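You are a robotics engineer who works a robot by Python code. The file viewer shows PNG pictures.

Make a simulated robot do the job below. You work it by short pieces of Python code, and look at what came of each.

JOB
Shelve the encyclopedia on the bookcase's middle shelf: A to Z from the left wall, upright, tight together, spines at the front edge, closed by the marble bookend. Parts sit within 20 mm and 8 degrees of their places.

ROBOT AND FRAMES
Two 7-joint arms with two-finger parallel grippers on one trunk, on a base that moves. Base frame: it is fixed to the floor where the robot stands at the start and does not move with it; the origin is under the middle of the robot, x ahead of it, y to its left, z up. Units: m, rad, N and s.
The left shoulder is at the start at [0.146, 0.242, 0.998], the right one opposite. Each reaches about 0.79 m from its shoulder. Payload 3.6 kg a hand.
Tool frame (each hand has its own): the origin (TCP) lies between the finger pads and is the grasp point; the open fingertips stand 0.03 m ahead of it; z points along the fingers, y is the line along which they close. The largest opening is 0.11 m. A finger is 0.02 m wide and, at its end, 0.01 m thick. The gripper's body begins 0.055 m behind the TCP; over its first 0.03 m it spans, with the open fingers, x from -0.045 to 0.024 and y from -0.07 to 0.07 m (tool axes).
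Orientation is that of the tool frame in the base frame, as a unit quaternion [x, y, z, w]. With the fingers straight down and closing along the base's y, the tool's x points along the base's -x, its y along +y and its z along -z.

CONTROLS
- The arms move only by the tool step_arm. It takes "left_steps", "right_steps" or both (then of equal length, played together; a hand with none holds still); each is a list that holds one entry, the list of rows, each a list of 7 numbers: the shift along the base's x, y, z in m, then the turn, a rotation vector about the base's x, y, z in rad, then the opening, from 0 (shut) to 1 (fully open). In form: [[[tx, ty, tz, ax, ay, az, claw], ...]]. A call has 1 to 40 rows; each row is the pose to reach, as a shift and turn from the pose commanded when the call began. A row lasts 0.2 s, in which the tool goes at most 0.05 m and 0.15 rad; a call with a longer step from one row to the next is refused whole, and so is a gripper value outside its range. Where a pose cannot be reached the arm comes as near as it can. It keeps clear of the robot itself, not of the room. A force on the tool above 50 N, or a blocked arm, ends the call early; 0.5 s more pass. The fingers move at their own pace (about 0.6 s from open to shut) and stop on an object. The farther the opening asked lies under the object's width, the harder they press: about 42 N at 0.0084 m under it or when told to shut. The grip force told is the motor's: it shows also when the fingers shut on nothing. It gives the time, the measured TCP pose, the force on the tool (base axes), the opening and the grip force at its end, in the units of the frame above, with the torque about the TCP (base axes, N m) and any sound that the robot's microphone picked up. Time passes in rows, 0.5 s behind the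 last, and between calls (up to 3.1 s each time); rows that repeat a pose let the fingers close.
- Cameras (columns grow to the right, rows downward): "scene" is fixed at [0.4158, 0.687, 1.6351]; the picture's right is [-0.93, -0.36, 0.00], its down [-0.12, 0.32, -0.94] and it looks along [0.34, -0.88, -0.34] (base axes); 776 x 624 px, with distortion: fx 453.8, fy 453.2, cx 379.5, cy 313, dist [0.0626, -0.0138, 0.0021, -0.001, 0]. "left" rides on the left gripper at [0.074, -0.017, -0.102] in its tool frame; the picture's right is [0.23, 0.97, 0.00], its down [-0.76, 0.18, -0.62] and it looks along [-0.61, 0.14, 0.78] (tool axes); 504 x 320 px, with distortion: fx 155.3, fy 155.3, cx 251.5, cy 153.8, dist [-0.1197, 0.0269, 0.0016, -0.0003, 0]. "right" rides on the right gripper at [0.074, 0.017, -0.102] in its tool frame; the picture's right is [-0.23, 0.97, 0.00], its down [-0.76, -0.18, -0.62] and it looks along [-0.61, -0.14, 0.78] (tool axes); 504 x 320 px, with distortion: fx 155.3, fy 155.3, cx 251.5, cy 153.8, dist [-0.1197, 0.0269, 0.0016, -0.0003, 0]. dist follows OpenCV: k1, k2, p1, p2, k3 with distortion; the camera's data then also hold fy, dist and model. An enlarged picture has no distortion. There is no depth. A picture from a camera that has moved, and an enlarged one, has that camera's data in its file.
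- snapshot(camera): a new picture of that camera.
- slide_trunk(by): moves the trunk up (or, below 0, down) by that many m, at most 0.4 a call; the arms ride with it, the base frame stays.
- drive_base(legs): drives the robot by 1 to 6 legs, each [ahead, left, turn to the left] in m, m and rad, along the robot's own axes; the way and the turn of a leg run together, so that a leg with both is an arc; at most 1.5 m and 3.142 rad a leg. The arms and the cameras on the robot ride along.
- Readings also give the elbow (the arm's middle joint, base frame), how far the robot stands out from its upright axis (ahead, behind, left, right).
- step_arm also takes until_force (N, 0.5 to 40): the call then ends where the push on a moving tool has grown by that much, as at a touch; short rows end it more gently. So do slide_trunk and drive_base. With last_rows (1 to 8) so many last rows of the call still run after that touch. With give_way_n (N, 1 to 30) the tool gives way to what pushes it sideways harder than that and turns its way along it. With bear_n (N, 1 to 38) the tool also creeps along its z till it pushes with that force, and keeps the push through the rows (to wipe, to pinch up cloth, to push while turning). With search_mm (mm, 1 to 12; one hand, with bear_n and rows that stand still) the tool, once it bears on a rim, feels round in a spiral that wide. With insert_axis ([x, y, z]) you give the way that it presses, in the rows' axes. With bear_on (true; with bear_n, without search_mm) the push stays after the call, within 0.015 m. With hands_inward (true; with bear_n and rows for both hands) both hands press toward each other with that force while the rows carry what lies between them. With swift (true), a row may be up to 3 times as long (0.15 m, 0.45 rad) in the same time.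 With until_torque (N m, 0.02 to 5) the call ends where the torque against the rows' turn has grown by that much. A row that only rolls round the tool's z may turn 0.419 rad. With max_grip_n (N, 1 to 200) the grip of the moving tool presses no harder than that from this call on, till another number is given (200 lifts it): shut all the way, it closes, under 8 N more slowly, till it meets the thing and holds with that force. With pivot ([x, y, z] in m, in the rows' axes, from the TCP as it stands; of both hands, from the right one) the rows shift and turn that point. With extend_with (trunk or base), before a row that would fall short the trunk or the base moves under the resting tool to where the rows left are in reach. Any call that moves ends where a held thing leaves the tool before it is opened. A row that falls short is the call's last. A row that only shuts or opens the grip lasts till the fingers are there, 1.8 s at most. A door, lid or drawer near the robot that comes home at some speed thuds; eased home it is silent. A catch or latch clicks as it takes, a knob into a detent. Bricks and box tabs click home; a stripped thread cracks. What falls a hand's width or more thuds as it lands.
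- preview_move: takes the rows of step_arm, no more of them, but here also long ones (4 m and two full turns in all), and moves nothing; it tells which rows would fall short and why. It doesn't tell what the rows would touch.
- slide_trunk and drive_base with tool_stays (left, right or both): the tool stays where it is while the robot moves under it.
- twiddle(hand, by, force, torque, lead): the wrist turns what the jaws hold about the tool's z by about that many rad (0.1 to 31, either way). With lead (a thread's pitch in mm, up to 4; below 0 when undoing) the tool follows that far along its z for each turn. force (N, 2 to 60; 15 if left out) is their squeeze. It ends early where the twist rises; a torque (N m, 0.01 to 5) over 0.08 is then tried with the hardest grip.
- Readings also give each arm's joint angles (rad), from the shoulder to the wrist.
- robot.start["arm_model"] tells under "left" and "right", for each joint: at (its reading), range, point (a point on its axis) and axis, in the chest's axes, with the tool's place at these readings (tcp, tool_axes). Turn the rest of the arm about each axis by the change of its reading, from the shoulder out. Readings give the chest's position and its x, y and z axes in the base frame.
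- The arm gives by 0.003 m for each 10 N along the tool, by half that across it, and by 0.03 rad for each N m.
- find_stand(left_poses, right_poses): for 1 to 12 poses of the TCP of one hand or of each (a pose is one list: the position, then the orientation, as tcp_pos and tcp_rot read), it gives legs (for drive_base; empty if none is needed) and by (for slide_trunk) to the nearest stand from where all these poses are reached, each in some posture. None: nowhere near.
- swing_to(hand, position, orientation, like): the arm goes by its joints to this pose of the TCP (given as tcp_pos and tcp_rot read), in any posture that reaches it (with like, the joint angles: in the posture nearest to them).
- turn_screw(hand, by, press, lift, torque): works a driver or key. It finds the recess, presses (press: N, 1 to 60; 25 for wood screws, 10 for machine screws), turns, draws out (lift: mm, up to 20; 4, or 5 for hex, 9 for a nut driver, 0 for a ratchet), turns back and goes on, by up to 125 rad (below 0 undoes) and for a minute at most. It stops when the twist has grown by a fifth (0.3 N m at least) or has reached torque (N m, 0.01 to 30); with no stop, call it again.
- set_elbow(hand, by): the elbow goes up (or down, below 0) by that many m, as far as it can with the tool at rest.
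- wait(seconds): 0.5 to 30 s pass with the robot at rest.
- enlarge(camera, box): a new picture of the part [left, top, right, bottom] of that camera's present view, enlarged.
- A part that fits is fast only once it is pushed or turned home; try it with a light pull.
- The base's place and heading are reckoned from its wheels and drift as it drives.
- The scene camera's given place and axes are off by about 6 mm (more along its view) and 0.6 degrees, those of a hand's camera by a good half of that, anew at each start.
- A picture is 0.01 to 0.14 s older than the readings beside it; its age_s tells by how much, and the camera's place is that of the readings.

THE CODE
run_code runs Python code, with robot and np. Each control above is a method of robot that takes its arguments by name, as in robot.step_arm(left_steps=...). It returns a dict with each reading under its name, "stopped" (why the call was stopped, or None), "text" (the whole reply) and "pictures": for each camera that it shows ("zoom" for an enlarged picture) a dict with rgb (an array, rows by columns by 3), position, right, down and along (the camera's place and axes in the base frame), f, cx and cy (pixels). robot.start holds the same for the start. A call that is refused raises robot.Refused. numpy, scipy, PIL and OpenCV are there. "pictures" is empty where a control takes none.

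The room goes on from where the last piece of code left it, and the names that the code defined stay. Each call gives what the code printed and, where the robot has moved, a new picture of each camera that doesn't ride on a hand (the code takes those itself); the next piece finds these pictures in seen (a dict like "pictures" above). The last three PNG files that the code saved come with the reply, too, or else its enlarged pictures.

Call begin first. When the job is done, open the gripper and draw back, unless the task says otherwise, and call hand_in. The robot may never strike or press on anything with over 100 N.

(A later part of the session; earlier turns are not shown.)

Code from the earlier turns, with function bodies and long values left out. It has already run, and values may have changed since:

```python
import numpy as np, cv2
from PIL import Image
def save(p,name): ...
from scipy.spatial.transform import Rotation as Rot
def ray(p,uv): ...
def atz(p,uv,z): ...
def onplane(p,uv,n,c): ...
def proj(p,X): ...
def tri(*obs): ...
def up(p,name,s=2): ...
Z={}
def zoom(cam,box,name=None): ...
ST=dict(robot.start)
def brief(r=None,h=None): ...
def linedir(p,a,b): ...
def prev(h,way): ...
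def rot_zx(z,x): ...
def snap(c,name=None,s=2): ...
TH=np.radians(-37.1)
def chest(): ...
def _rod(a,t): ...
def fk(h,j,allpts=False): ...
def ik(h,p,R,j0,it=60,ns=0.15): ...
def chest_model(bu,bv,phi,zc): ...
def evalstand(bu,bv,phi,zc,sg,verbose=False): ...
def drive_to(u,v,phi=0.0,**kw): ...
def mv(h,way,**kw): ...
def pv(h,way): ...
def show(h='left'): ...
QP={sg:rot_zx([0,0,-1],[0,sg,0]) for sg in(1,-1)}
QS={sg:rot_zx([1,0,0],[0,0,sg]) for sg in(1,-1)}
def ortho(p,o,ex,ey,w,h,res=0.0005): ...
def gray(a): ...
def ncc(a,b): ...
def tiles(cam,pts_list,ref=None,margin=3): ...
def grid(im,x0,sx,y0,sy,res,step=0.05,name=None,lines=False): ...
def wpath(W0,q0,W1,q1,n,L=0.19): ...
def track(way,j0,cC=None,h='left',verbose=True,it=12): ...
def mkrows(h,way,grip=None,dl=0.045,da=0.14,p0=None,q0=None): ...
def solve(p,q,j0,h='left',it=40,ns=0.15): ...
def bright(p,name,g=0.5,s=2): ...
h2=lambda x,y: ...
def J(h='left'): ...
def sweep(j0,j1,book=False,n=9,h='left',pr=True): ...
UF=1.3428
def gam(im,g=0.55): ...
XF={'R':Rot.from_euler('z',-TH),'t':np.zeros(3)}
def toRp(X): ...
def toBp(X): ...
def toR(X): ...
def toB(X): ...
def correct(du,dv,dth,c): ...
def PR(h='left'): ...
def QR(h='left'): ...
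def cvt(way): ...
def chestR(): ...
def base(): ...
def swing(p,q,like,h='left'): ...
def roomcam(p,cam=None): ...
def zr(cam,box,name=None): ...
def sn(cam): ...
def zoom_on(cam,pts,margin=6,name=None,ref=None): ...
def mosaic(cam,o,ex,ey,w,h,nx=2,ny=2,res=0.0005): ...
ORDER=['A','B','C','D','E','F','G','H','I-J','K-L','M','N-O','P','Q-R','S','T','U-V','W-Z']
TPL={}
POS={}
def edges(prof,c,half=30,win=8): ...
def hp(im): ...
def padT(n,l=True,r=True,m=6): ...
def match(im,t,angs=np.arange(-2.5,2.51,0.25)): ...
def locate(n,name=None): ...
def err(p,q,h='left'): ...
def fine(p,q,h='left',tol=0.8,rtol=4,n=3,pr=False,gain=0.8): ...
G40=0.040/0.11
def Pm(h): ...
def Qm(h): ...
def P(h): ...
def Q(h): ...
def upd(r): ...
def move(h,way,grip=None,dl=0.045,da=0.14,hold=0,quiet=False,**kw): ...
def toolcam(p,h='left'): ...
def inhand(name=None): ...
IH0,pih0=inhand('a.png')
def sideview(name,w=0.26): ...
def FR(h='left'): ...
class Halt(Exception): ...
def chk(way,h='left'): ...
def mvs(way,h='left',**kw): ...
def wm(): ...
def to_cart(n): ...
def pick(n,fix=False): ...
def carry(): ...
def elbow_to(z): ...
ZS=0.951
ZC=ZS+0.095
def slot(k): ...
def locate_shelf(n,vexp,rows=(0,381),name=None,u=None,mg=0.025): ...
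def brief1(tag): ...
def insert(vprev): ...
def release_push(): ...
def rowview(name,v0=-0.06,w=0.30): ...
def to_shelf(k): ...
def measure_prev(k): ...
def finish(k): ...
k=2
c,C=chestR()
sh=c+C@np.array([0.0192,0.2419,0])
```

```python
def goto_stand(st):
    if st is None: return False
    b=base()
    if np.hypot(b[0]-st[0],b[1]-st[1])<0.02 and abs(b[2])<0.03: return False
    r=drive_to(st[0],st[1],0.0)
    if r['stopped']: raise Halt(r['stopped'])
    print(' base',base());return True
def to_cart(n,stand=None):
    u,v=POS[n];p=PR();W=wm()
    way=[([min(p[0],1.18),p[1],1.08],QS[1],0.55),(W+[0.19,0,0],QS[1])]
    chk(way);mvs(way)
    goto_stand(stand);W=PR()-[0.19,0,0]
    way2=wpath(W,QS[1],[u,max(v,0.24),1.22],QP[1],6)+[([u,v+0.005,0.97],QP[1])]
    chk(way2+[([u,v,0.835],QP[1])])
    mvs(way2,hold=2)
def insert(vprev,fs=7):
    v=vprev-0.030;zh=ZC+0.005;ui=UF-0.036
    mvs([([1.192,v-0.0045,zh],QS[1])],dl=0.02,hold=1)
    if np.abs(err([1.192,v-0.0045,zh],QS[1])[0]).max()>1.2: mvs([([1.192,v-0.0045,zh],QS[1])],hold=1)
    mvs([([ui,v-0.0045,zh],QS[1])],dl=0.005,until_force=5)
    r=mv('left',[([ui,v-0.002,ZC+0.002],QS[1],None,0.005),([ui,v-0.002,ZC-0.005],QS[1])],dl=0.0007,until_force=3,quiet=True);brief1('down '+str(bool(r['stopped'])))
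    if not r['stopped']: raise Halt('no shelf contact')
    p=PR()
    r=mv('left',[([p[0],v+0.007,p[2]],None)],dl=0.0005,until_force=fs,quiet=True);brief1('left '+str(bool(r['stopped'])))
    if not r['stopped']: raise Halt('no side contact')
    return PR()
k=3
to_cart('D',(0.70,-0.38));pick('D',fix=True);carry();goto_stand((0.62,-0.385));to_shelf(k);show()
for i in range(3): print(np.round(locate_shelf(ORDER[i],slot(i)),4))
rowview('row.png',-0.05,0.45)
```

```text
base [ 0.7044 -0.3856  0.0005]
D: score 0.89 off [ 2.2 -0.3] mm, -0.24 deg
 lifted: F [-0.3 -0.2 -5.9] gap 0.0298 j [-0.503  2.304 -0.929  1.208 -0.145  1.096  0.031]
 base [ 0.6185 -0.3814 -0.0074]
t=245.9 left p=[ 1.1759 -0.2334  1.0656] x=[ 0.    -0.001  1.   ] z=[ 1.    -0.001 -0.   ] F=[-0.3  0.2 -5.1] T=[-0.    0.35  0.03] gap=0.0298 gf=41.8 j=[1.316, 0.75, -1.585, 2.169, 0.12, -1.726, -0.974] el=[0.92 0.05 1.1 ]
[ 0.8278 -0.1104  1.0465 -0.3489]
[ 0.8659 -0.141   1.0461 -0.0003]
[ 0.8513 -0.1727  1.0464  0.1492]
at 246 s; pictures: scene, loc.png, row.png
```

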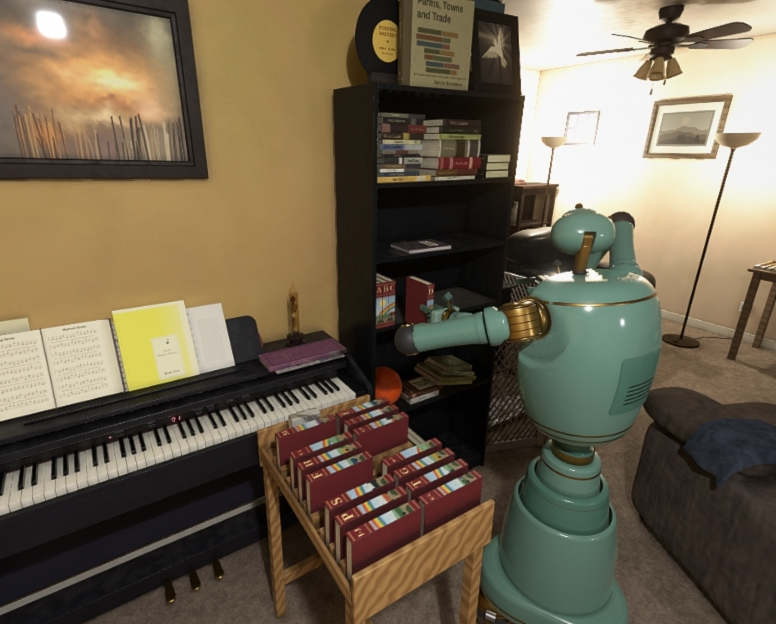

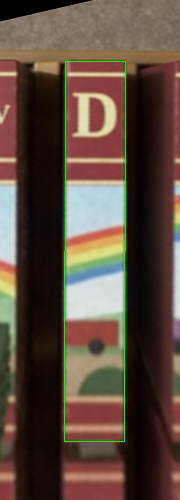

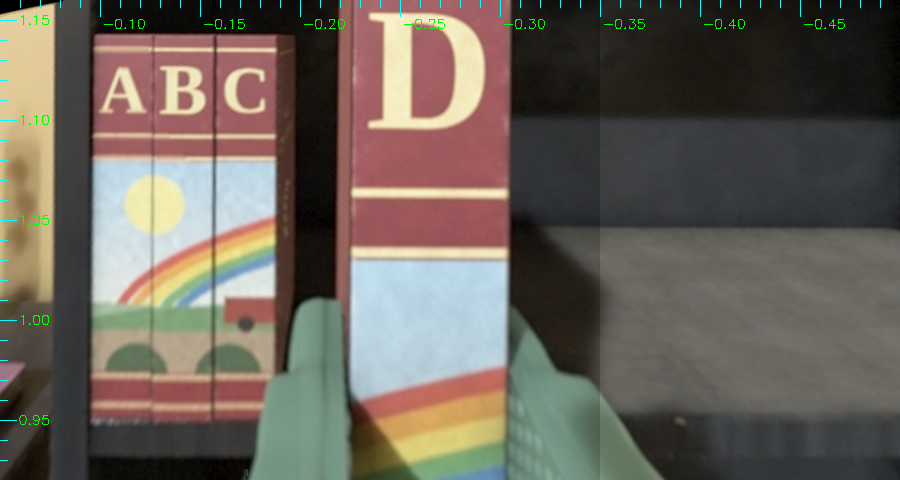

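```python
def shelf_fit(n,vexp):
    o=np.array([UF,vexp+0.04,ZC+0.115]);w=0.08;hgt=0.23
    p=zoom_on('left',[o+[0,-a,-b] for a in(0,w) for b in(0,hgt)],2)
    im=ortho(p,o,[0,-1,0],[0,0,-1],w,hgt)
    s,a,pc=match(im,TPL[n],np.array([0.]))
    ys=[]
    for r0,r1 in((0,135),(255,381)):
        x0=int(round(pc[0]-30))-4;y0=int(round(pc[1]-190))+r0-12
        sub=im[max(y0,0):y0+(r1-r0)+24,max(x0,0):x0+69]
        s_,a_,q=match(sub,TPL[n][r0:r1],np.array([0.]));ys.append(max(y0,0)+q[1]-(r0+r1-1)/2)
    sc=1+(ys[1]-ys[0])/((255+380)/2-67)
    cam=p['position'];d=UF-cam[0];X=np.array([UF,o[1]-pc[0]*0.0005,o[2]-pc[1]*0.0005])
    return s,cam+(X-cam)/sc,X
for i in range(3): print(shelf_fit(ORDER[i],slot(i)))
insert(measure_prev(k));release_push();finish(k)
for i in range(4): print(shelf_fit(ORDER[i],slot(i)))
```

```text
(0.8210779428482056, array([ 1.3407, -0.1113,  1.0472]), array([ 1.3428, -0.1105,  1.0465]))
(0.866097629070282, array([ 1.3396, -0.142 ,  1.0472]), array([ 1.3428, -0.141 ,  1.0461]))
(0.8511894941329956, array([ 1.3415, -0.1728,  1.0469]), array([ 1.3428, -0.1726,  1.0464]))
 prev C: score 0.85 v=-0.1727 (slot -0.1735) z=1.0464 roll=0.15
 down True: p=[ 1.306  -0.2043  1.0471] F=[ 0.3  0.3 -3.4] T=[-0.06  0.18 -0.02]
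 left True: p=[ 1.3058 -0.2036  1.047 ] F=[ 0.9 -1.8 -3.9] T=[-0.12  0.06 -0.31]
 pushed: p=[ 1.3124 -0.2033  1.0015] F=[-2.2  0.9  1.1] T=[ 0.03 -0.02  0.01]
 now [('A', -0.1104), ('B', -0.1412), ('C', -0.1718), ('D', -0.2031)]
(0.6893361806869507, array([ 1.3404, -0.1113,  1.0473]), array([ 1.3428, -0.1105,  1.0464]))
(0.8369488716125488, array([ 1.3388, -0.1419,  1.0471]), array([ 1.3428, -0.1412,  1.0456]))
(0.9032018780708313, array([ 1.3407, -0.1719,  1.0467]), array([ 1.3428, -0.1718,  1.046 ]))
(0.8363834619522095, array([ 1.3416, -0.2029,  1.0467]), array([ 1.3428, -0.203 ,  1.0463]))
at 267 s; pictures: scene, prev.png, row.png
```

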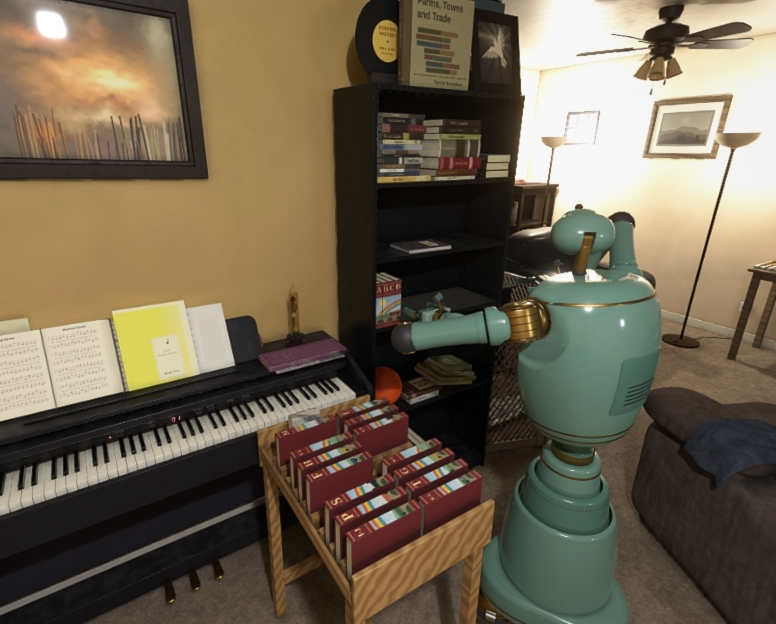

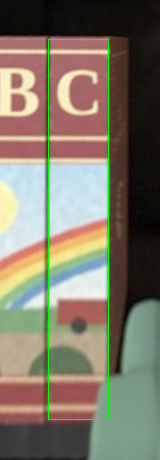

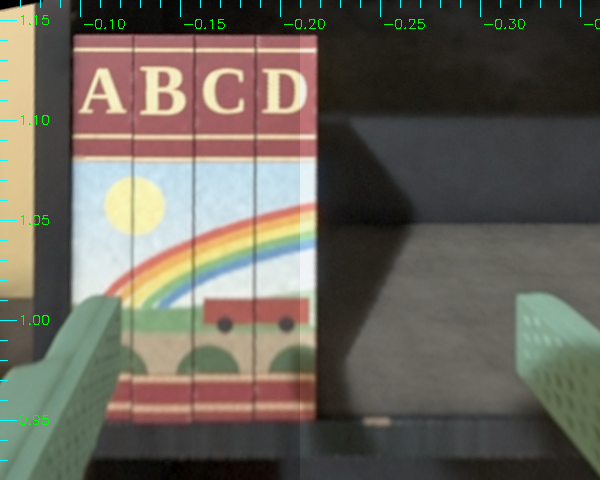

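```python
def do(k):
    n=ORDER[k];to_cart(n);pick(n,fix=True);carry();to_shelf(k);insert(measure_prev(k));release_push();finish(k)
do(4);do(5)
```

```text
E: score 0.88 off [-2.3  0.6] mm, -0.20 deg
 lifted: F [ 0.3 -0.1 -5.5] gap 0.0299 j [ 1.218  1.47  -1.018  1.667  2.189 -1.997 -0.728]
 prev D: score 0.86 v=-0.2024 (slot -0.2035) z=1.0469 roll=0.16
 down True: p=[ 1.3071 -0.234   1.0474] F=[ 1.1 -1.1 -3. ] T=[-0.03  0.23 -0.05]
 left True: p=[ 1.3064 -0.2328  1.047 ] F=[ 0.1 -4.1 -5.5] T=[ 0.13  0.24 -0.14]
 pushed: p=[ 1.3125 -0.2331  1.0013] F=[-3.   0.1  1.4] T=[ 0.   -0.05 -0.03]
 now [('B', -0.1414), ('C', -0.1717), ('D', -0.2019), ('E', -0.2333)]
F: score 0.82 off [ 0.9 -4. ] mm, -0.04 deg
 lifted: F [ 0.1 -0.4 -5.9] gap 0.0299 j [-0.517  2.379 -1.243  1.396  0.244  1.082 -0.372]
 prev E: score 0.87 v=-0.2284 (slot -0.2335) z=1.0451 roll=0.28
 down True: p=[ 1.3062 -0.2605  1.0451] F=[ 0.6  1.5 -1.2] T=[0.08 0.17 0.01]
 left True: p=[ 1.3072 -0.259   1.0453] F=[-0.6 -3.1 -2.9] T=[-0.04  0.22 -0.15]
 pushed: p=[ 1.3122 -0.259   1.0008] F=[-2.7 -0.9  0.2] T=[ 0.04 -0.05  0.  ]
 now [('C', -0.1671), ('D', -0.1971), ('E', -0.2269), ('F', -0.2584)]
at 358 s; pictures: scene, loc.png, prev.png, row.png
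```

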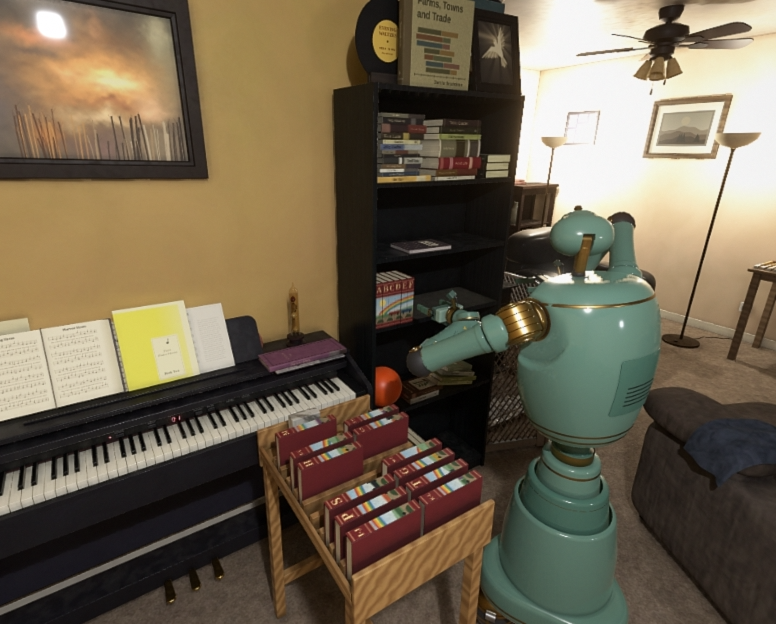

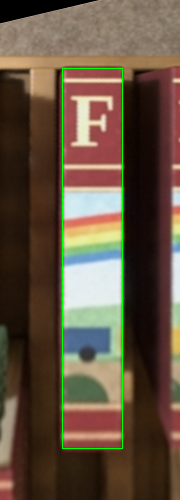

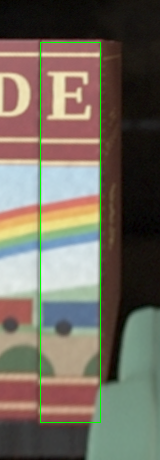

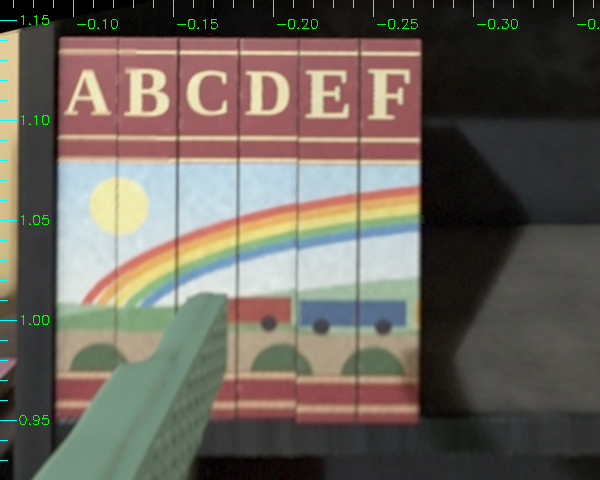

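```python
def probe(v):
    mvs([([UF-0.075,v,0.975],QS[1],0.0),([UF-0.045,v,0.941],QS[1])],hold=2,max_grip_n=25)
    r=mv('left',[([UF-0.018,v,0.941],QS[1])],dl=0.001,until_force=3,quiet=True)
    if not r['stopped']: raise Halt('no edge')
    u=PR()[0]+0.03;f=FR()[0]
    mvs([([UF-0.06,v,0.941],QS[1])],dl=0.02)
    return u
mvs([(None,None,0.0)],hold=2,max_grip_n=25)
ua=probe(-0.36);ub=probe(-0.13);print(ua,ub,XF['R'].as_rotvec()[2]+TH,XF['t'])
```

```text
1.34367495733991 1.343521918473901 0.004172388204187194 [ 0.0003 -0.0004  0.    ]
at 376 s; pictures: scene
```

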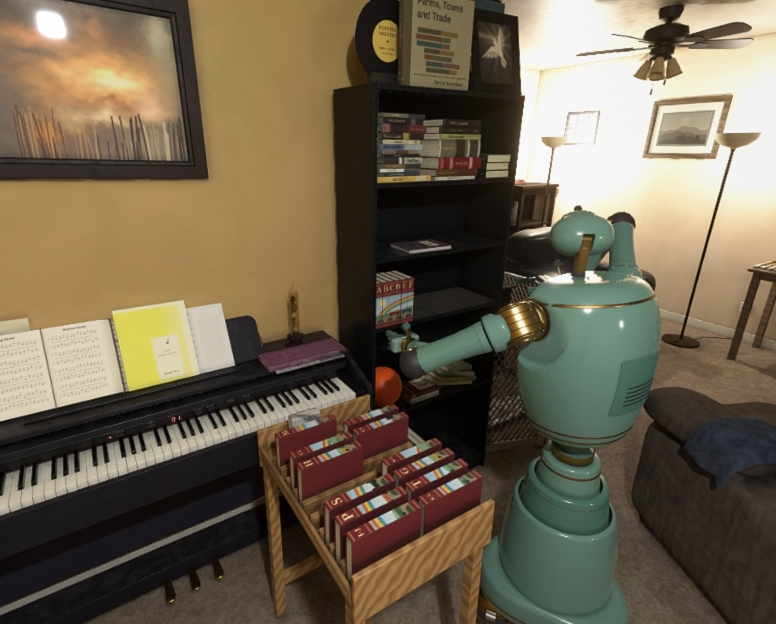

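```python
correct(UF-(ua+ub)/2,-0.004,0,[UF,-0.2])
mvs([([1.2,-0.15,1.06],QS[1],0.55)],max_grip_n=200)
def do(k):
    n=ORDER[k];to_cart(n);pick(n);carry();to_shelf(k);insert(measure_prev(k));release_push();finish(k)
do(6)
```

```text
G: score 0.82 off [ 0.5 -2.6] mm, 0.13 deg
SHORT by [ 0.0024  0.001  -0.0241] time_s: 391.5
left_tcp_pos: [0.6593, -0.323, 0.9759]
left_tcp_rot: [0.897, 0.442, -0.002, 0.0]
left_wrist_force: [-0.3, -0.8, -5.1]
left_torque: [0.03, -0.01, -0.01]
left_finger_gap: 0.0298
left_grip_
 lifted: F [ 0.2 -0.8 -5.1] gap 0.0298 j [ 0.977  2.559 -1.569  2.353 -1.651  1.     1.03 ]
Traceback (most recent call last):
  File "code49", line 6, in <module>
    do(6)
    ~~^^^
  File "code49", line 5, in do
    n=ORDER[k];to_cart(n);pick(n);carry();to_shelf(k);insert(measure_prev(k));release_push();finish(k)
                                          ~~~~~~~~^^^
  File "code43", line 4, in to_shelf
    way=[([1.175,slot(k)-0.03,1.065],QS[1])];chk(way+[([1.31,slot(k),1.05],QS[1])])
                                             ~~~^^^^^^^^^^^^^^^^^^^^^^^^^^^^^^^^^^^
  File "code40", line 5, in chk
    if not t.startswith('every row'): raise Halt(t)
                                      ^^^^^^^^^^^^^
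Halt: left hand would fall short: row 1, 2, 3, 4, 5, 6, 7 (row 1: joint 3, 5 at its end (1 is at the shoulder); short by 0.07 m and 0.0 rad; another posture of the arm reaches the last pose; with extend_with the robot looks for a place from which the rows are in reach)
at 399 s; pictures: scene, loc.png
```

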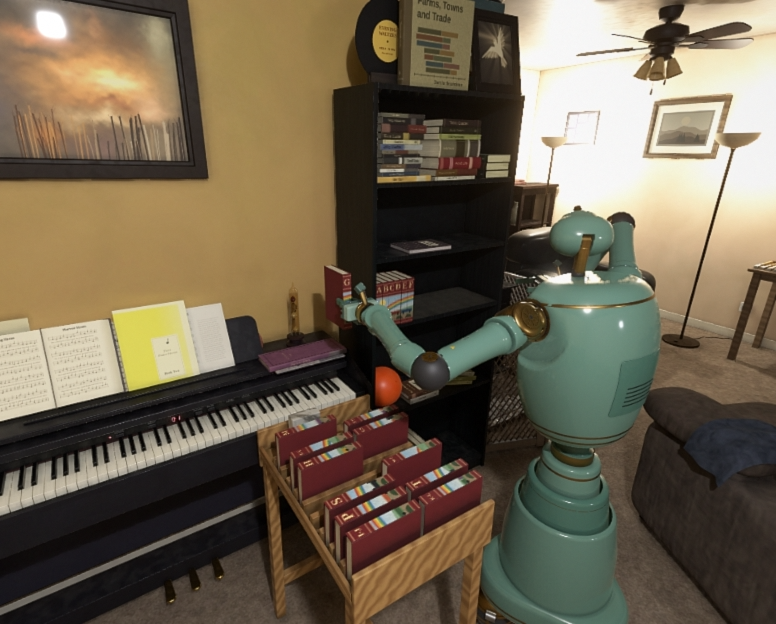

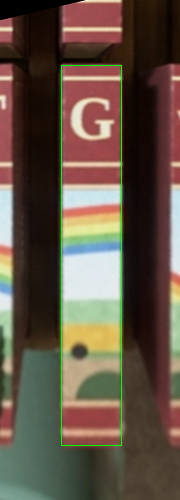

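```python
show()
sc=snap('scene');Z['cart2']=zoom('scene',[255,385,505,585],'a.png')
j,e,mg=solve(PR(),QS[1],[0.716,1.761,-0.836,1.943,-0.681,-0.435,-0.576],ns=0.0);print(j,e,mg)
sweep(J(),j,True);
```

```text
t=399.3 left p=[1.1555 0.1298 1.1613] x=[0.003 0.004 1.   ] z=[ 1.    -0.002 -0.003] F=[-0.7 -0.  -5. ] T=[0.01 0.35 0.01] gap=0.0298 gf=42.2 j=[2.611, 1.805, -2.396, 1.953, -2.868, 0.291, 0.991] el=[0.68 0.17 1.13]
[ 0.7192  1.7824 -0.8037  1.9475 -0.6511 -0.4068 -0.5949] 2.776424787817943e-16 0.5657368662692595
[1.155 0.129 1.161] umax 1.3 zmin 1.065 el [0.68 0.16 1.13]
[1.145 0.126 1.151] umax 1.295 zmin 1.049 el [0.67 0.16 1.14]
[1.136 0.123 1.148] umax 1.288 zmin 1.045 el [0.66 0.17 1.16]
[1.131 0.12  1.152] umax 1.282 zmin 1.05 el [0.66 0.17 1.17]
[1.13  0.118 1.159] umax 1.278 zmin 1.06 el [0.65 0.17 1.19]
[1.133 0.118 1.167] umax 1.278 zmin 1.072 el [0.66 0.17 1.2 ]
[1.138 0.12  1.171] umax 1.286 zmin 1.076 el [0.67 0.17 1.22]
[1.146 0.124 1.17 ] umax 1.294 zmin 1.075 el [0.68 0.17 1.23]
[1.156 0.13  1.161] umax 1.301 zmin 1.066 el [0.69 0.17 1.23]
at 399 s; pictures: a.png
```

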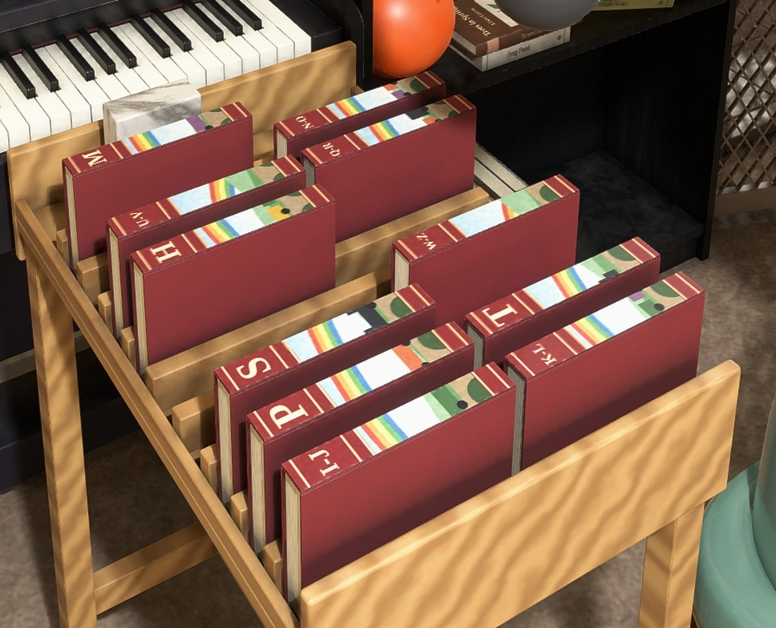

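```python
JW=np.array([0.9,1.76,-1.0,1.943,-0.65,-0.40,-0.6])
def norm_posture():
    j=J()
    if j[5]<0 and abs(j[4])<1.5 and j[0]<1.9:
        elbow_to(1.21);j=J()
        if j[5]<0 and abs(j[4])<1.5 and 0.3<j[0]<1.9: return
    p=PR();jt,e,mg=solve(p,QS[1],JW,ns=0.0)
    cs=sweep(J(),jt,True,pr=False);print(' swing from',J(),'umax',cs[...,0].max().round(3),'zmin',cs[...,2].min().round(3),'vmin',cs[...,1].min().round(3))
    if e>1e-3 or cs[...,2].min()<0.97 or (cs[...,0].max()>1.32 and cs[...,1].min()<0.0): raise Halt('swing')
    swing(p,QS[1],jt);show()
norm_posture()
IH1,_=inhand();Image.fromarray(np.hstack([IH0,IH1])).resize((480,520)).save('a.png')
```

```text
swing from [ 2.611  1.805 -2.396  1.953 -2.868  0.291  0.991] umax 1.301 zmin 1.047 vmin 0.071
t=402.8 left p=[1.1548 0.1302 1.1643] x=[0.001 0.002 1.   ] z=[ 1.     0.006 -0.001] F=[-0.7 -0.6 -5.6] T=[-0.01  0.37  0.  ] gap=0.0298 gf=41.7 j=[0.857, 1.77, -0.911, 1.957, -0.59, -0.382, -0.688] el=[0.68 0.17 1.23]
at 403 s; pictures: scene, a.png
```

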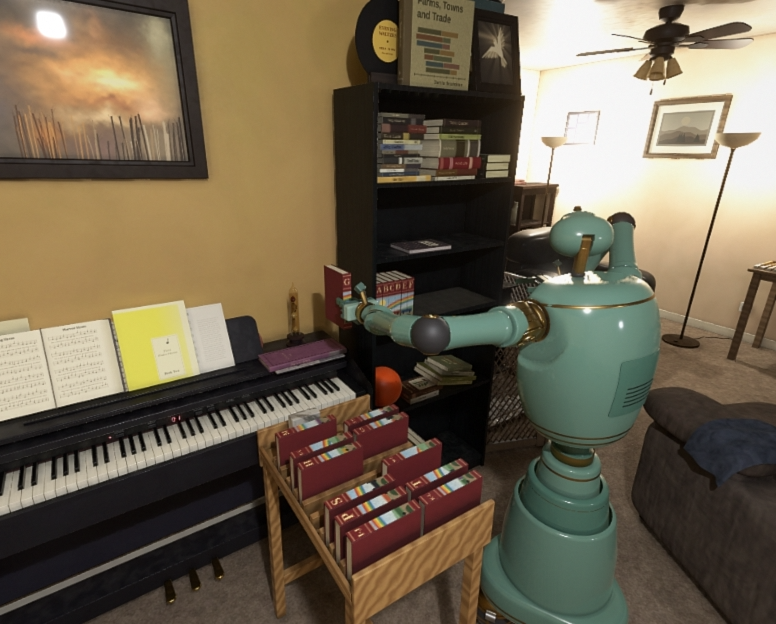

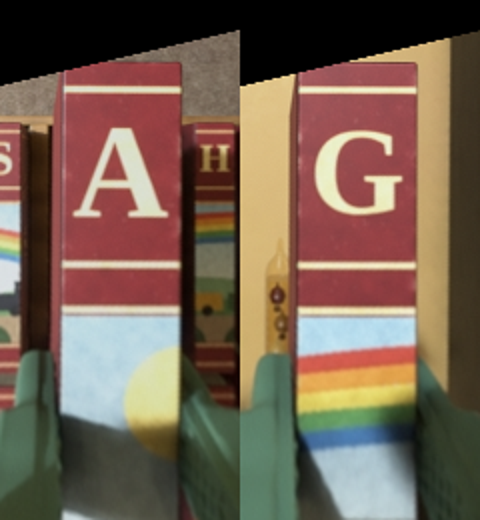

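```python
def to_shelf(k):
    way=[([1.175,slot(k)-0.03,1.065],QS[1])];chk(way+[([1.31,slot(k),1.05],QS[1]),([1.31,slot(k),1.0],QS[1])])
    mvs(way,dl=0.035,hold=2)
k=6;to_shelf(k);show();insert(measure_prev(k));release_push();finish(k);show()
```

```text
t=407.2 left p=[ 1.1764 -0.3228  1.0616] x=[ 0.    -0.001  1.   ] z=[ 1.    -0.003 -0.   ] F=[-0.6  0.3 -4.8] T=[ 0.01  0.36 -0.03] gap=0.0298 gf=41.9 j=[0.852, 0.349, -1.082, 2.047, -0.136, -1.613, -1.51] el=[ 0.9  -0.05  0.96]
 prev F: score 0.76 v=-0.2628 (slot -0.2635) z=1.0440 roll=0.37
 down True: p=[ 1.3069 -0.2936  1.0453] F=[-0.8 -0.9  0.5] T=[-0.03  0.17 -0.01]
 left True: p=[ 1.3053 -0.2921  1.0434] F=[-0.2 -3.3 -0.5] T=[ 0.16  0.15 -0.1 ]
 pushed: p=[ 1.3118 -0.2929  1.0006] F=[-1.9  1.   0.9] T=[-0.03 -0.05  0.05]
 now [('D', -0.2008), ('E', -0.2308), ('F', -0.2615), ('G', -0.2937)]
t=428.8 left p=[ 1.1903 -0.2925  1.064 ] x=[ 0.002 -0.     1.   ] z=[ 1.     0.001 -0.002] F=[-0.6 -0.9 -0.4] T=[-0.02 -0.01 -0.01] gap=0.0992 gf=0.0 j=[0.857, 0.431, -1.042, 2.054, -0.105, -1.553, -1.51] el=[ 0.9  -0.03  0.97]
at 429 s; pictures: scene, prev.png, row.png
```

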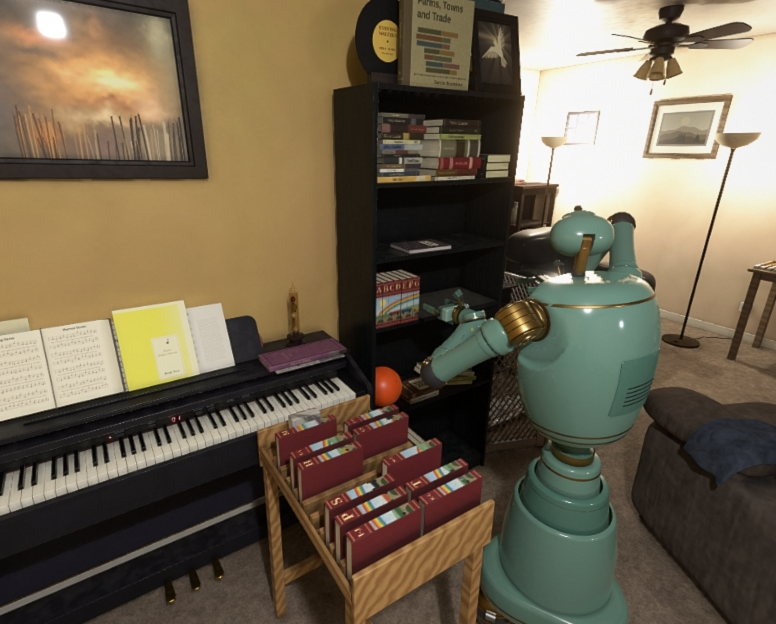

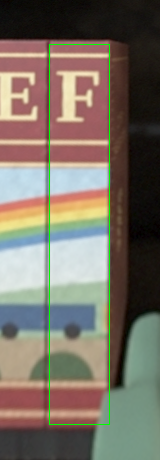

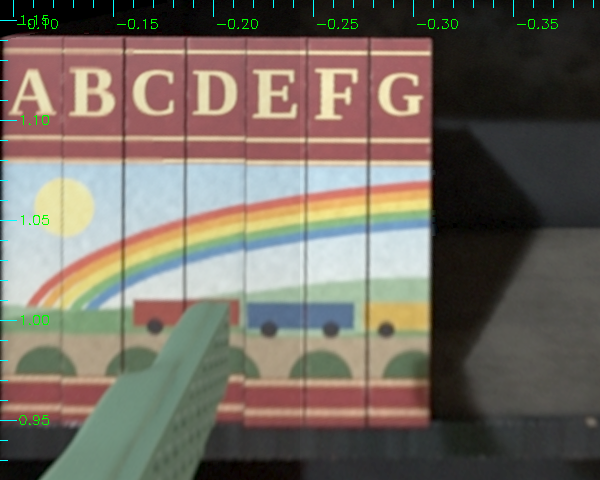

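```python
zs=zoom('scene',[560,380,776,624],'a.png')
show('right');pr=PR('right')
for d in([-0.06,0,0],[-0.06,-0.03,0],[-0.06,-0.03,-0.05]):
    print(pv('right',[(pr+d,None)]))
print(ST['stands out'])
```

```text
t=428.8 right p=[ 1.0778 -0.6527  1.1201] x=[0.001 0.003 1.   ] z=[ 0.448  0.894 -0.003] F=[-0.1 -0.4  0.5] T=[-0.05 -0.01  0.01] gap=0.1101 gf=0.0 j=[-0.454, 2.51, -0.304, 2.049, 0.843, 1.592, 3.019] el=[ 0.85 -0.81  1.38]
every row is in reach
every row is in reach
every row is in reach
[0.598, 0.296, 0.419, 0.506]
at 429 s; pictures: scene, a.png
```

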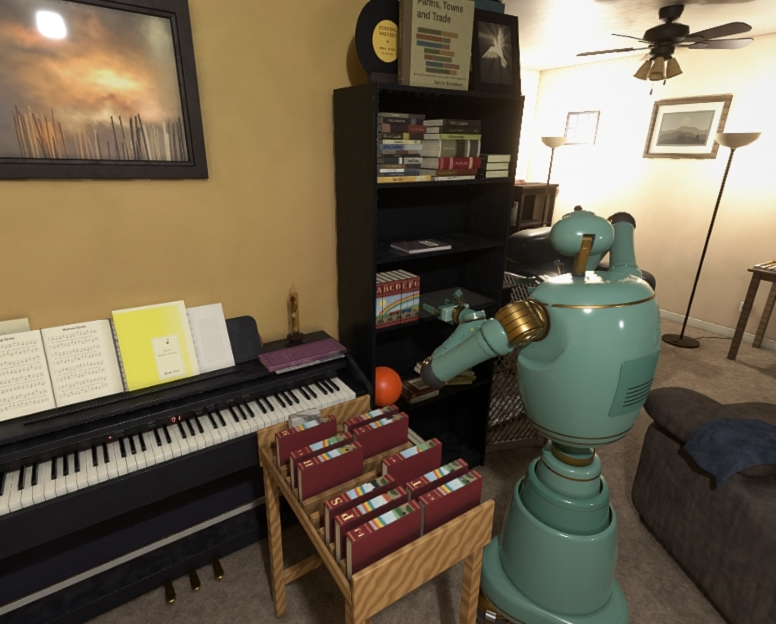

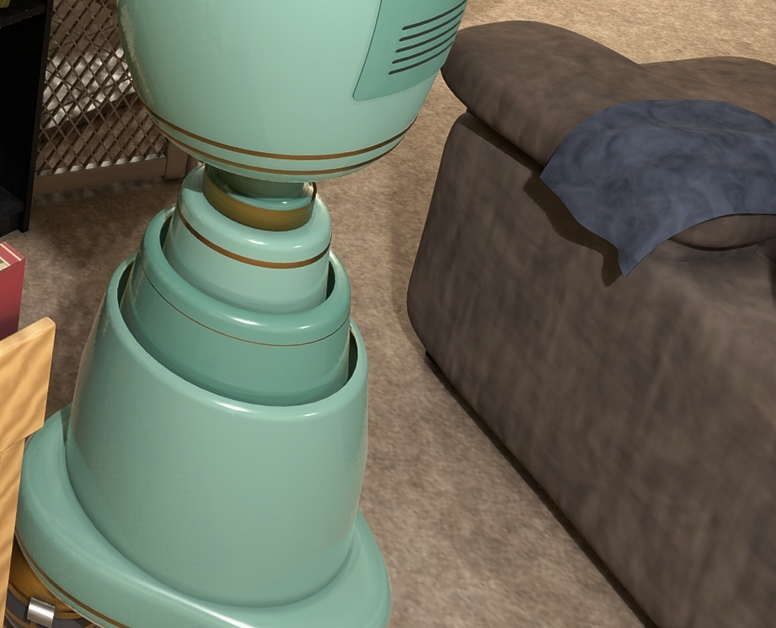

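```python
zs=roomcam(zs)
print([atz(zs,uv,0).round(3) for uv in[(428,358),(530,490),(645,625)]])
mvs([(pr+[-0.06,-0.03,0],None)],h='right');show('right')
UBIAS=-0.001
def reloc(k):
    fits=[shelf_fit(ORDER[i],slot(i)) for i in (k-2,k-3,k-4)]
    ok=[(f,i) for f,i in zip(fits,(k-2,k-3,k-4)) if f[0]>0.6]
    if len(ok)<2: raise Halt('reloc '+str(fits))
    du=UF+UBIAS-np.mean([f[1][0] for f,i in ok]);dv=np.mean([slot(i)-f[1][1] for f,i in ok])
    print(f' reloc du={du*1000:.1f} dv={dv*1000:.1f} u:',[round(float(f[1][0]),4) for f,i in ok])
    if abs(du)>0.015 or abs(dv)>0.02: raise Halt('reloc big')
    correct(du,dv,0,[UF,0])
def release_push(touch=False):
    p=PR()
    mvs([(None,None,0.042/0.11)],hold=2)
    mvs([([UF-0.085,p[1],p[2]],QS[1])],dl=0.015)
    vp=p[1]-0.0005;zp=ZS+0.05
    mvs([([UF-0.085,vp,zp],QS[1],0.0)],hold=3,max_grip_n=25)
    if touch:
        mvs([([UF-0.085,vp-0.05,0.98],QS[1])])
        u=probe(vp-0.05);print(f' edge at {u:.4f}');correct(UF-u,0,0,[UF,0])
        mvs([([UF-0.085,vp-0.05,0.96],QS[1]),([UF-0.085,vp,zp],QS[1])],hold=1)
    mvs([([UF-0.073,vp,zp],QS[1],None,0.02),([UF-0.0295,vp,zp],QS[1])],dl=0.003,until_force=10);brief1('pushed')
    mvs([([UF-0.08,vp,zp],QS[1],None,0.025),([1.19,vp,1.065],QS[1],0.9)],hold=3,max_grip_n=200)
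def pick(n):
    s,sv,th=locate(n,'loc.png');d=(sv-POS[n])*1000
    print(f'{n}: score {s:.2f} off {d.round(1)} mm, {np.degrees(th):.2f} deg')
    if s<0.6 or np.abs(d).max()>22 or abs(th)>0.035: raise Halt('locate')
    th+=0.002
    q=Rot.from_euler('z',th if abs(th)>0.006 else 0)*QP[1]
    chk([([*sv,0.835],q),([*sv,1.0],q)])
    mvs([([*sv,0.875],q,G40)],hold=2)
    if np.abs(err([*sv,0.875],q)[0]).max()>1: mvs([([*sv,0.875],q)],hold=1)
    mvs([([*sv,0.835],q)],dl=0.005,until_force=5)
    mvs([(None,None,0.0)],hold=3)
    if not 0.027<ST['left_finger_gap']<0.032: show();raise Halt('grip')
    mvs([([*sv,0.865],q,None,0.01),([*sv,1.0],q)],dl=0.025,hold=2)
    print(' lifted: F',FR().round(1),'gap',ST['left_finger_gap'],'j',J())
    if not -7<FR()[2]<-3.3: raise Halt('weight')
    if PR()[2]<0.99: raise Halt('lift short')
def carry():
    p=PR();W=wm();p1=np.array([p[0],max(p[1],base()[1]+0.625),1.045])
    way=[(p1,QP[1])]+wpath(p1+[0,0,0.19],QP[1],W,QS[1],6)
    chk(way);mvs(way,da=0.1,dl=0.04)
def to_cart(n,stand=None):
    u,v=POS[n];p=PR();W=wm()
    way=[([min(p[0],1.18),p[1],1.08],QS[1],0.55),(W+[0.19,0,0],QS[1])]
    chk(way);mvs(way)
    goto_stand(stand);W=PR()-[0.19,0,0]
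    way2=wpath(W,QS[1],[u,max(v,base()[1]+0.625),1.22],QP[1],6)+[([u,v+0.005,0.97],QP[1])]
    chk(way2+[([u,v,0.835],QP[1]),([u,v,1.0],QP[1])])
    mvs(way2,hold=2)
def do(k,ps,ss):
    n=ORDER[k];to_cart(n,ps);pick(n);carry();norm_posture();goto_stand(ss);to_shelf(k);reloc(k)
    insert(measure_prev(k));release_push(True);finish(k)
do(7,(0.62,-0.385),(0.62,-0.49))
```

```text
[array([ 0.734, -1.132,  0.   ]), array([ 0.49 , -1.001,  0.   ]), array([ 0.286, -0.909,  0.   ])]
t=429.6 right p=[ 1.0184 -0.6817  1.1199] x=[0.001 0.003 1.   ] z=[ 0.449  0.893 -0.003] F=[0.5 0.5 0.4] T=[ 0.02 -0.01 -0.02] gap=0.1101 gf=0.1 j=[-0.291, 2.433, -0.529, 2.164, 0.67, 1.634, 2.958] el=[ 0.81 -0.84  1.39]
H: score 0.89 off [-0.5 -2.9] mm, -0.02 deg
 lifted: F [-0.5  0.2 -5.1] gap 0.0297 j [-0.496  2.354 -1.063  1.292  0.023  1.082 -0.122]
 base [ 0.6238 -0.4909 -0.0023]
 reloc du=-0.7 dv=-2.0 u: [1.3408, 1.3419, 1.3448]
 prev G: score 0.79 v=-0.2947 (slot -0.2935) z=1.0451 roll=0.27
 down True: p=[ 1.3062 -0.3273  1.0451] F=[ 0.  -1.9 -3.2] T=[ 0.13  0.21 -0.07]
 left True: p=[ 1.3061 -0.326   1.0454] F=[-0.3 -1.5 -3.3] T=[ 0.19  0.27 -0.17]
 edge at 1.3441
 pushed: p=[ 1.313  -0.3264  1.001 ] F=[-2.8  0.5  1.7] T=[ 0.01 -0.05  0.02]
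 now [('E', -0.2335), ('F', -0.264), ('G', -0.295), ('H', -0.3269)]
at 485 s; pictures: scene, loc.png, prev.png, row.png
```

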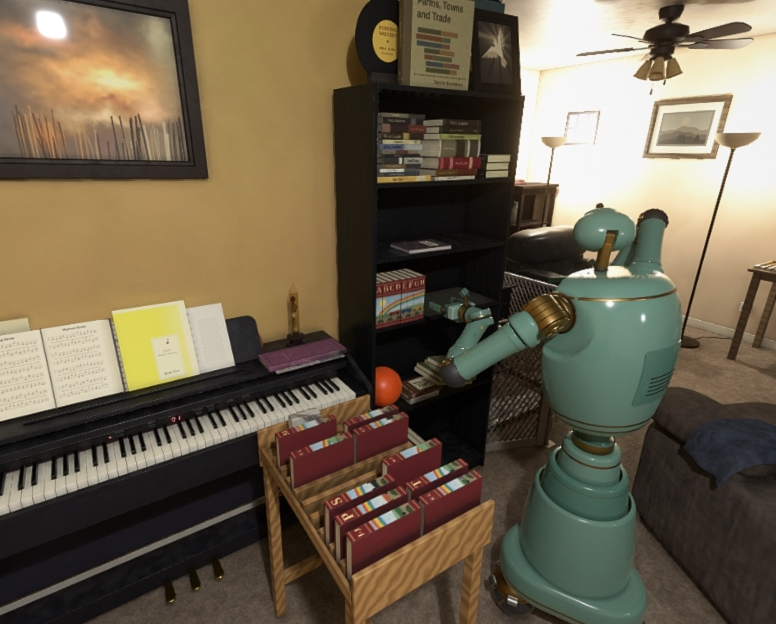

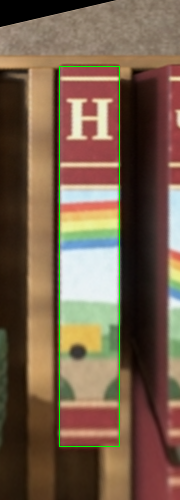

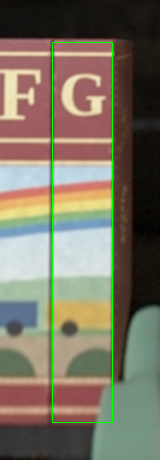

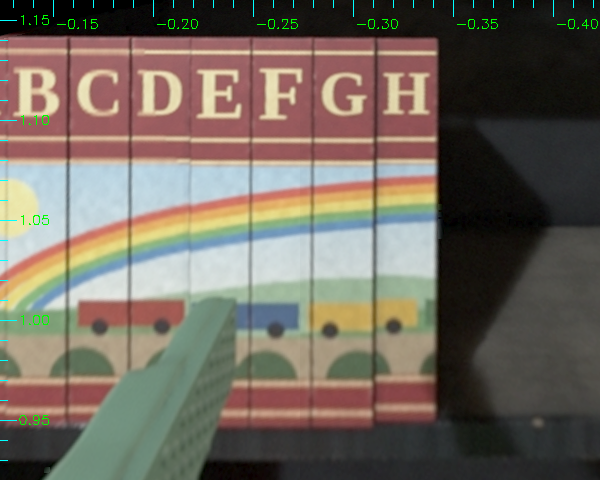

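```python
def insert(vprev,fs=7,extra=0.0015):
    v=vprev-0.030;zh=ZC+0.005;ui=UF-0.036
    mvs([([1.192,v-0.0045,zh],QS[1])],dl=0.02,hold=1)
    if np.abs(err([1.192,v-0.0045,zh],QS[1])[0]).max()>1.2: mvs([([1.192,v-0.0045,zh],QS[1])],hold=1)
    mvs([([ui,v-0.0045,zh],QS[1])],dl=0.005,until_force=5)
    r=mv('left',[([ui,v-0.002,ZC+0.002],QS[1],None,0.005),([ui,v-0.002,ZC-0.005],QS[1])],dl=0.0007,until_force=3,quiet=True);brief1('down '+str(bool(r['stopped'])))
    if not r['stopped']: raise Halt('no shelf contact')
    p=PR()
    r=mv('left',[([p[0],v+0.007,p[2]],None)],dl=0.0005,until_force=fs,quiet=True);brief1('left '+str(bool(r['stopped'])))
    if not r['stopped']: raise Halt('no side contact')
    for i in range(3):
        if FR()[1]<-7.5: break
        mvs([(PR()+[0,0.001,0],None)],dl=0.0005,hold=3);brief1('press')
    return PR()
do(8,(0.62,-0.41),(0.62,-0.51))
```

```text
base [ 0.6162 -0.4103  0.0027]
I-J: score 0.77 off [-0.9 -7. ] mm, 0.16 deg
 lifted: F [-0.4 -0.2 -5. ] gap 0.0298 j [ 0.496  2.257 -1.813  1.335 -0.485  1.04  -0.305]
 base [ 0.625  -0.5121  0.0067]
 reloc du=2.9 dv=2.3 u: [1.3386, 1.3385, 1.3396]
 prev H: score 0.82 v=-0.3256 (slot -0.3235) z=1.0460 roll=-0.09
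 down True: p=[ 1.3071 -0.3588  1.0452] F=[ 0.9 -1.7 -1.3] T=[-0.04  0.2  -0.07]
 left True: p=[ 1.305  -0.3544  1.0453] F=[ 0.6 -2.8 -1. ] T=[ 0.12  0.08 -0.17]
 press: p=[ 1.305  -0.3538  1.0453] F=[ 2.2 -3.1 -2.5] T=[ 0.    0.01 -0.28]
 press: p=[ 1.305  -0.3534  1.0454] F=[ 0.2 -5.7 -1.5] T=[-0.    0.09 -0.23]
 press: p=[ 1.305  -0.3531  1.0454] F=[ 1.7 -7.1 -1.5] T=[ 0.01 -0.   -0.29]
 edge at 1.3443
 pushed: p=[ 1.313  -0.3538  1.0013] F=[-1.2 -1.   2.6] T=[-0.02 -0.04 -0.04]
 now [('F', -0.2616), ('G', -0.2923), ('H', -0.3232), ('I-J', -0.3553)]
at 548 s; pictures: scene, loc.png, prev.png, row.png
```

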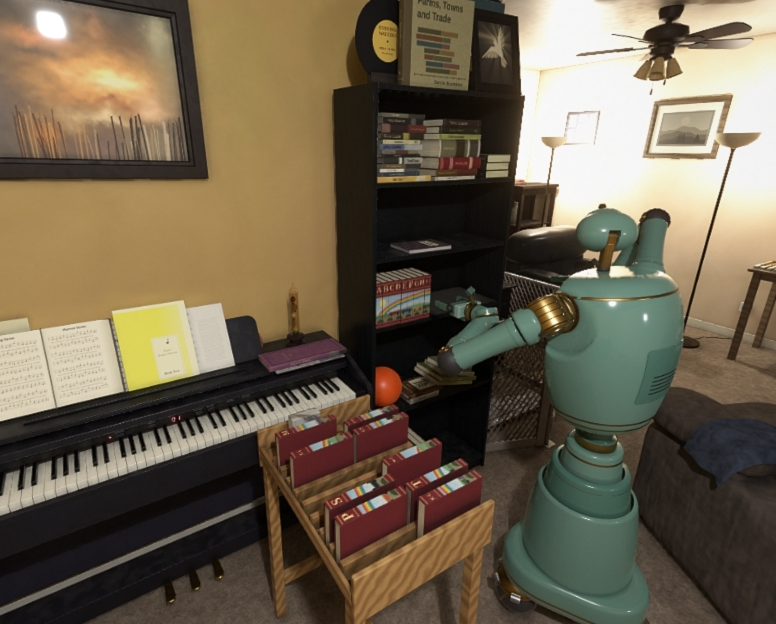

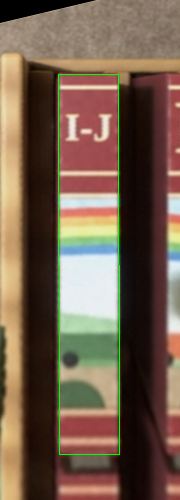

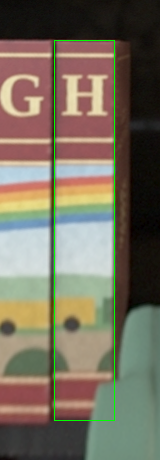

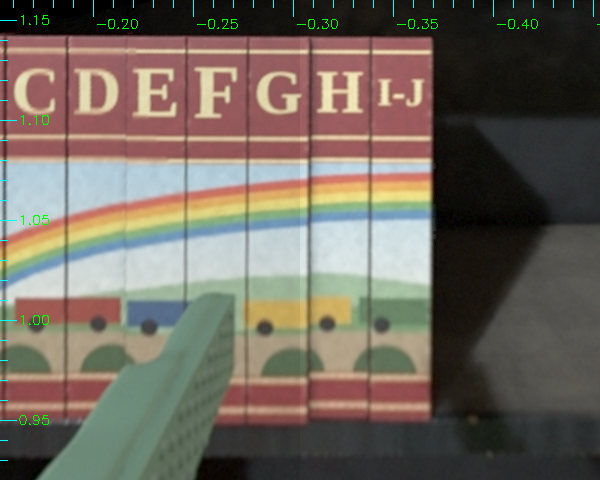

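```python
do(9,None,None)
```

```text
Traceback (most recent call last):
  File "code56", line 2, in <module>
    do(9,None,None)
    ~~^^^^^^^^^^^^^
  File "code54", line 55, in do
    n=ORDER[k];to_cart(n,ps);pick(n);carry();norm_posture();goto_stand(ss);to_shelf(k);reloc(k)
               ~~~~~~~^^^^^^
  File "code54", line 52, in to_cart
    chk(way2+[([u,v,0.835],QP[1]),([u,v,1.0],QP[1])])
    ~~~^^^^^^^^^^^^^^^^^^^^^^^^^^^^^^^^^^^^^^^^^^^^^^
  File "code40", line 5, in chk
    if not t.startswith('every row'): raise Halt(t)
                                      ^^^^^^^^^^^^^
Halt: left hand would fall short: row 12, 13, 14, 15, 16, 17 (row 12: joint 2, 6 at its end (1 is at the shoulder); short by 0.01 m and 0.035 rad; another posture of the arm reaches the last pose; with extend_with the robot looks for a place from which the rows are in reach)
at 551 s; pictures: scene
```

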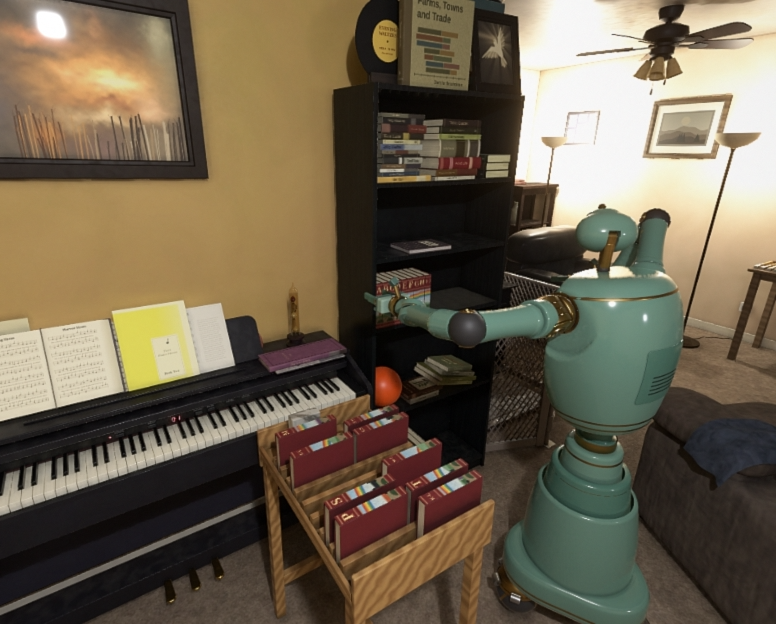

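```python
b=base();show('right');POBS=PR('right')-[b[0],b[1],0];QOBS=QR('right')
cands=[([b[0]+0.25,b[1]-0.42,1.08],rot_zx([0,0,-1],x)) for x in([1,0,0],[0.45,0.9,0],[0,1,0])]
for cnd in cands: print(pv('right',[cnd]))
```

```text
t=550.6 right p=[ 1.0213 -0.8022  1.1205] x=[0.002 0.004 1.   ] z=[ 0.445  0.896 -0.004] F=[-0.2 -0.4 -0.5] T=[-0.02  0.01 -0.02] gap=0.1101 gf=0.0 j=[-0.278, 2.44, -0.536, 2.168, 0.665, 1.639, 2.964] el=[ 0.82 -0.96  1.38]
right hand would fall short: row 1, 2, 3, 4, 5, 6, 7 (row 1: joint 2, 7 at its end (1 is at the shoulder); short by 0.009 m and 0.087 rad; another posture of the arm reaches the last pose; with extend_with the robot looks for a place from which the rows are in reach)
right hand would fall short: row 1, 2, 3, 4, 5, 6 (row 1: joint 2, 7 at its end (1 is at the shoulder); short by 0.007 m and 0.07 rad; another posture of the arm reaches the last pose; with extend_with the robot looks for a place from which the rows are in reach)
right hand would fall short: row 1, 2, 3, 4, 5, 6 (row 1: joint 2, 7 at its end (1 is at the shoulder); short by 0.004 m and 0.035 rad; another posture of the arm reaches the last pose; with extend_with the robot looks for a place from which the rows are in reach)
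at 551 s; pictures: scene
```

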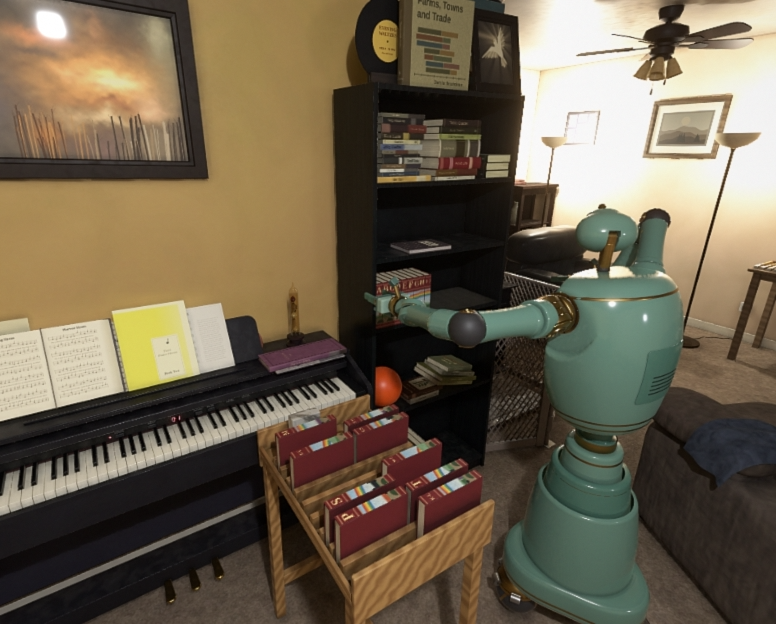

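```python
pk=np.array([b[0]+0.33,b[1]-0.38,1.15]);qk=rot_zx([0,0,-1],[-1,0,0])
jk,e,mg=solve(pk,qk,[0.3,2.1,0.063,2.194,2.67,-1.749,1.098],h='right',ns=0);print(jk,e)
cs=sweep(J('right'),jk,h='right')
assert cs[...,0].max()<1.25 and cs[...,2].min()>0.85
swing(pk,qk,jk,h='right');show('right')
w=[([b[0]+0.15,b[1]-0.47,1.12],rot_zx([-0.35,0,-1],[-1,0,0]))];print(pv('right',w))
```

```text
[ 0.3264  2.1178  0.0614  2.1644  2.712  -1.7781  1.0856] 1.27993912314e-16
[ 1.02  -0.802  1.12 ] umax 1.096 zmin 1.12 el [ 0.81 -0.96  1.38]
[ 1.061 -0.809  1.105] umax 1.132 zmin 1.07 el [ 0.8  -0.97  1.38]
[ 1.096 -0.829  1.097] umax 1.161 zmin 1.037 el [ 0.78 -0.98  1.38]
[ 1.115 -0.854  1.092] umax 1.178 zmin 1.02 el [ 0.76 -0.98  1.38]
[ 1.113 -0.875  1.09 ] umax 1.178 zmin 1.017 el [ 0.75 -0.99  1.38]
[ 1.091 -0.886  1.092] umax 1.156 zmin 1.028 el [ 0.73 -1.    1.37]
[ 1.052 -0.888  1.102] umax 1.108 zmin 1.051 el [ 0.72 -1.    1.37]
[ 1.005 -0.887  1.122] umax 1.039 zmin 1.083 el [ 0.71 -1.01  1.36]
[ 0.956 -0.89   1.15 ] umax 0.956 zmin 1.12 el [ 0.7  -1.02  1.35]
t=554.8 right p=[ 0.9561 -0.8892  1.1506] x=[-1.    -0.001  0.001] z=[-0.001 -0.003 -1.   ] F=[ 0.8  0.5 -0.3] T=[-0.01 -0.04  0.01] gap=0.1101 gf=0.1 j=[0.333, 2.169, 0.026, 2.169, 2.714, -1.717, 1.031] el=[ 0.69 -1.    1.37]
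every row is in reach
at 555 s; pictures: scene
```

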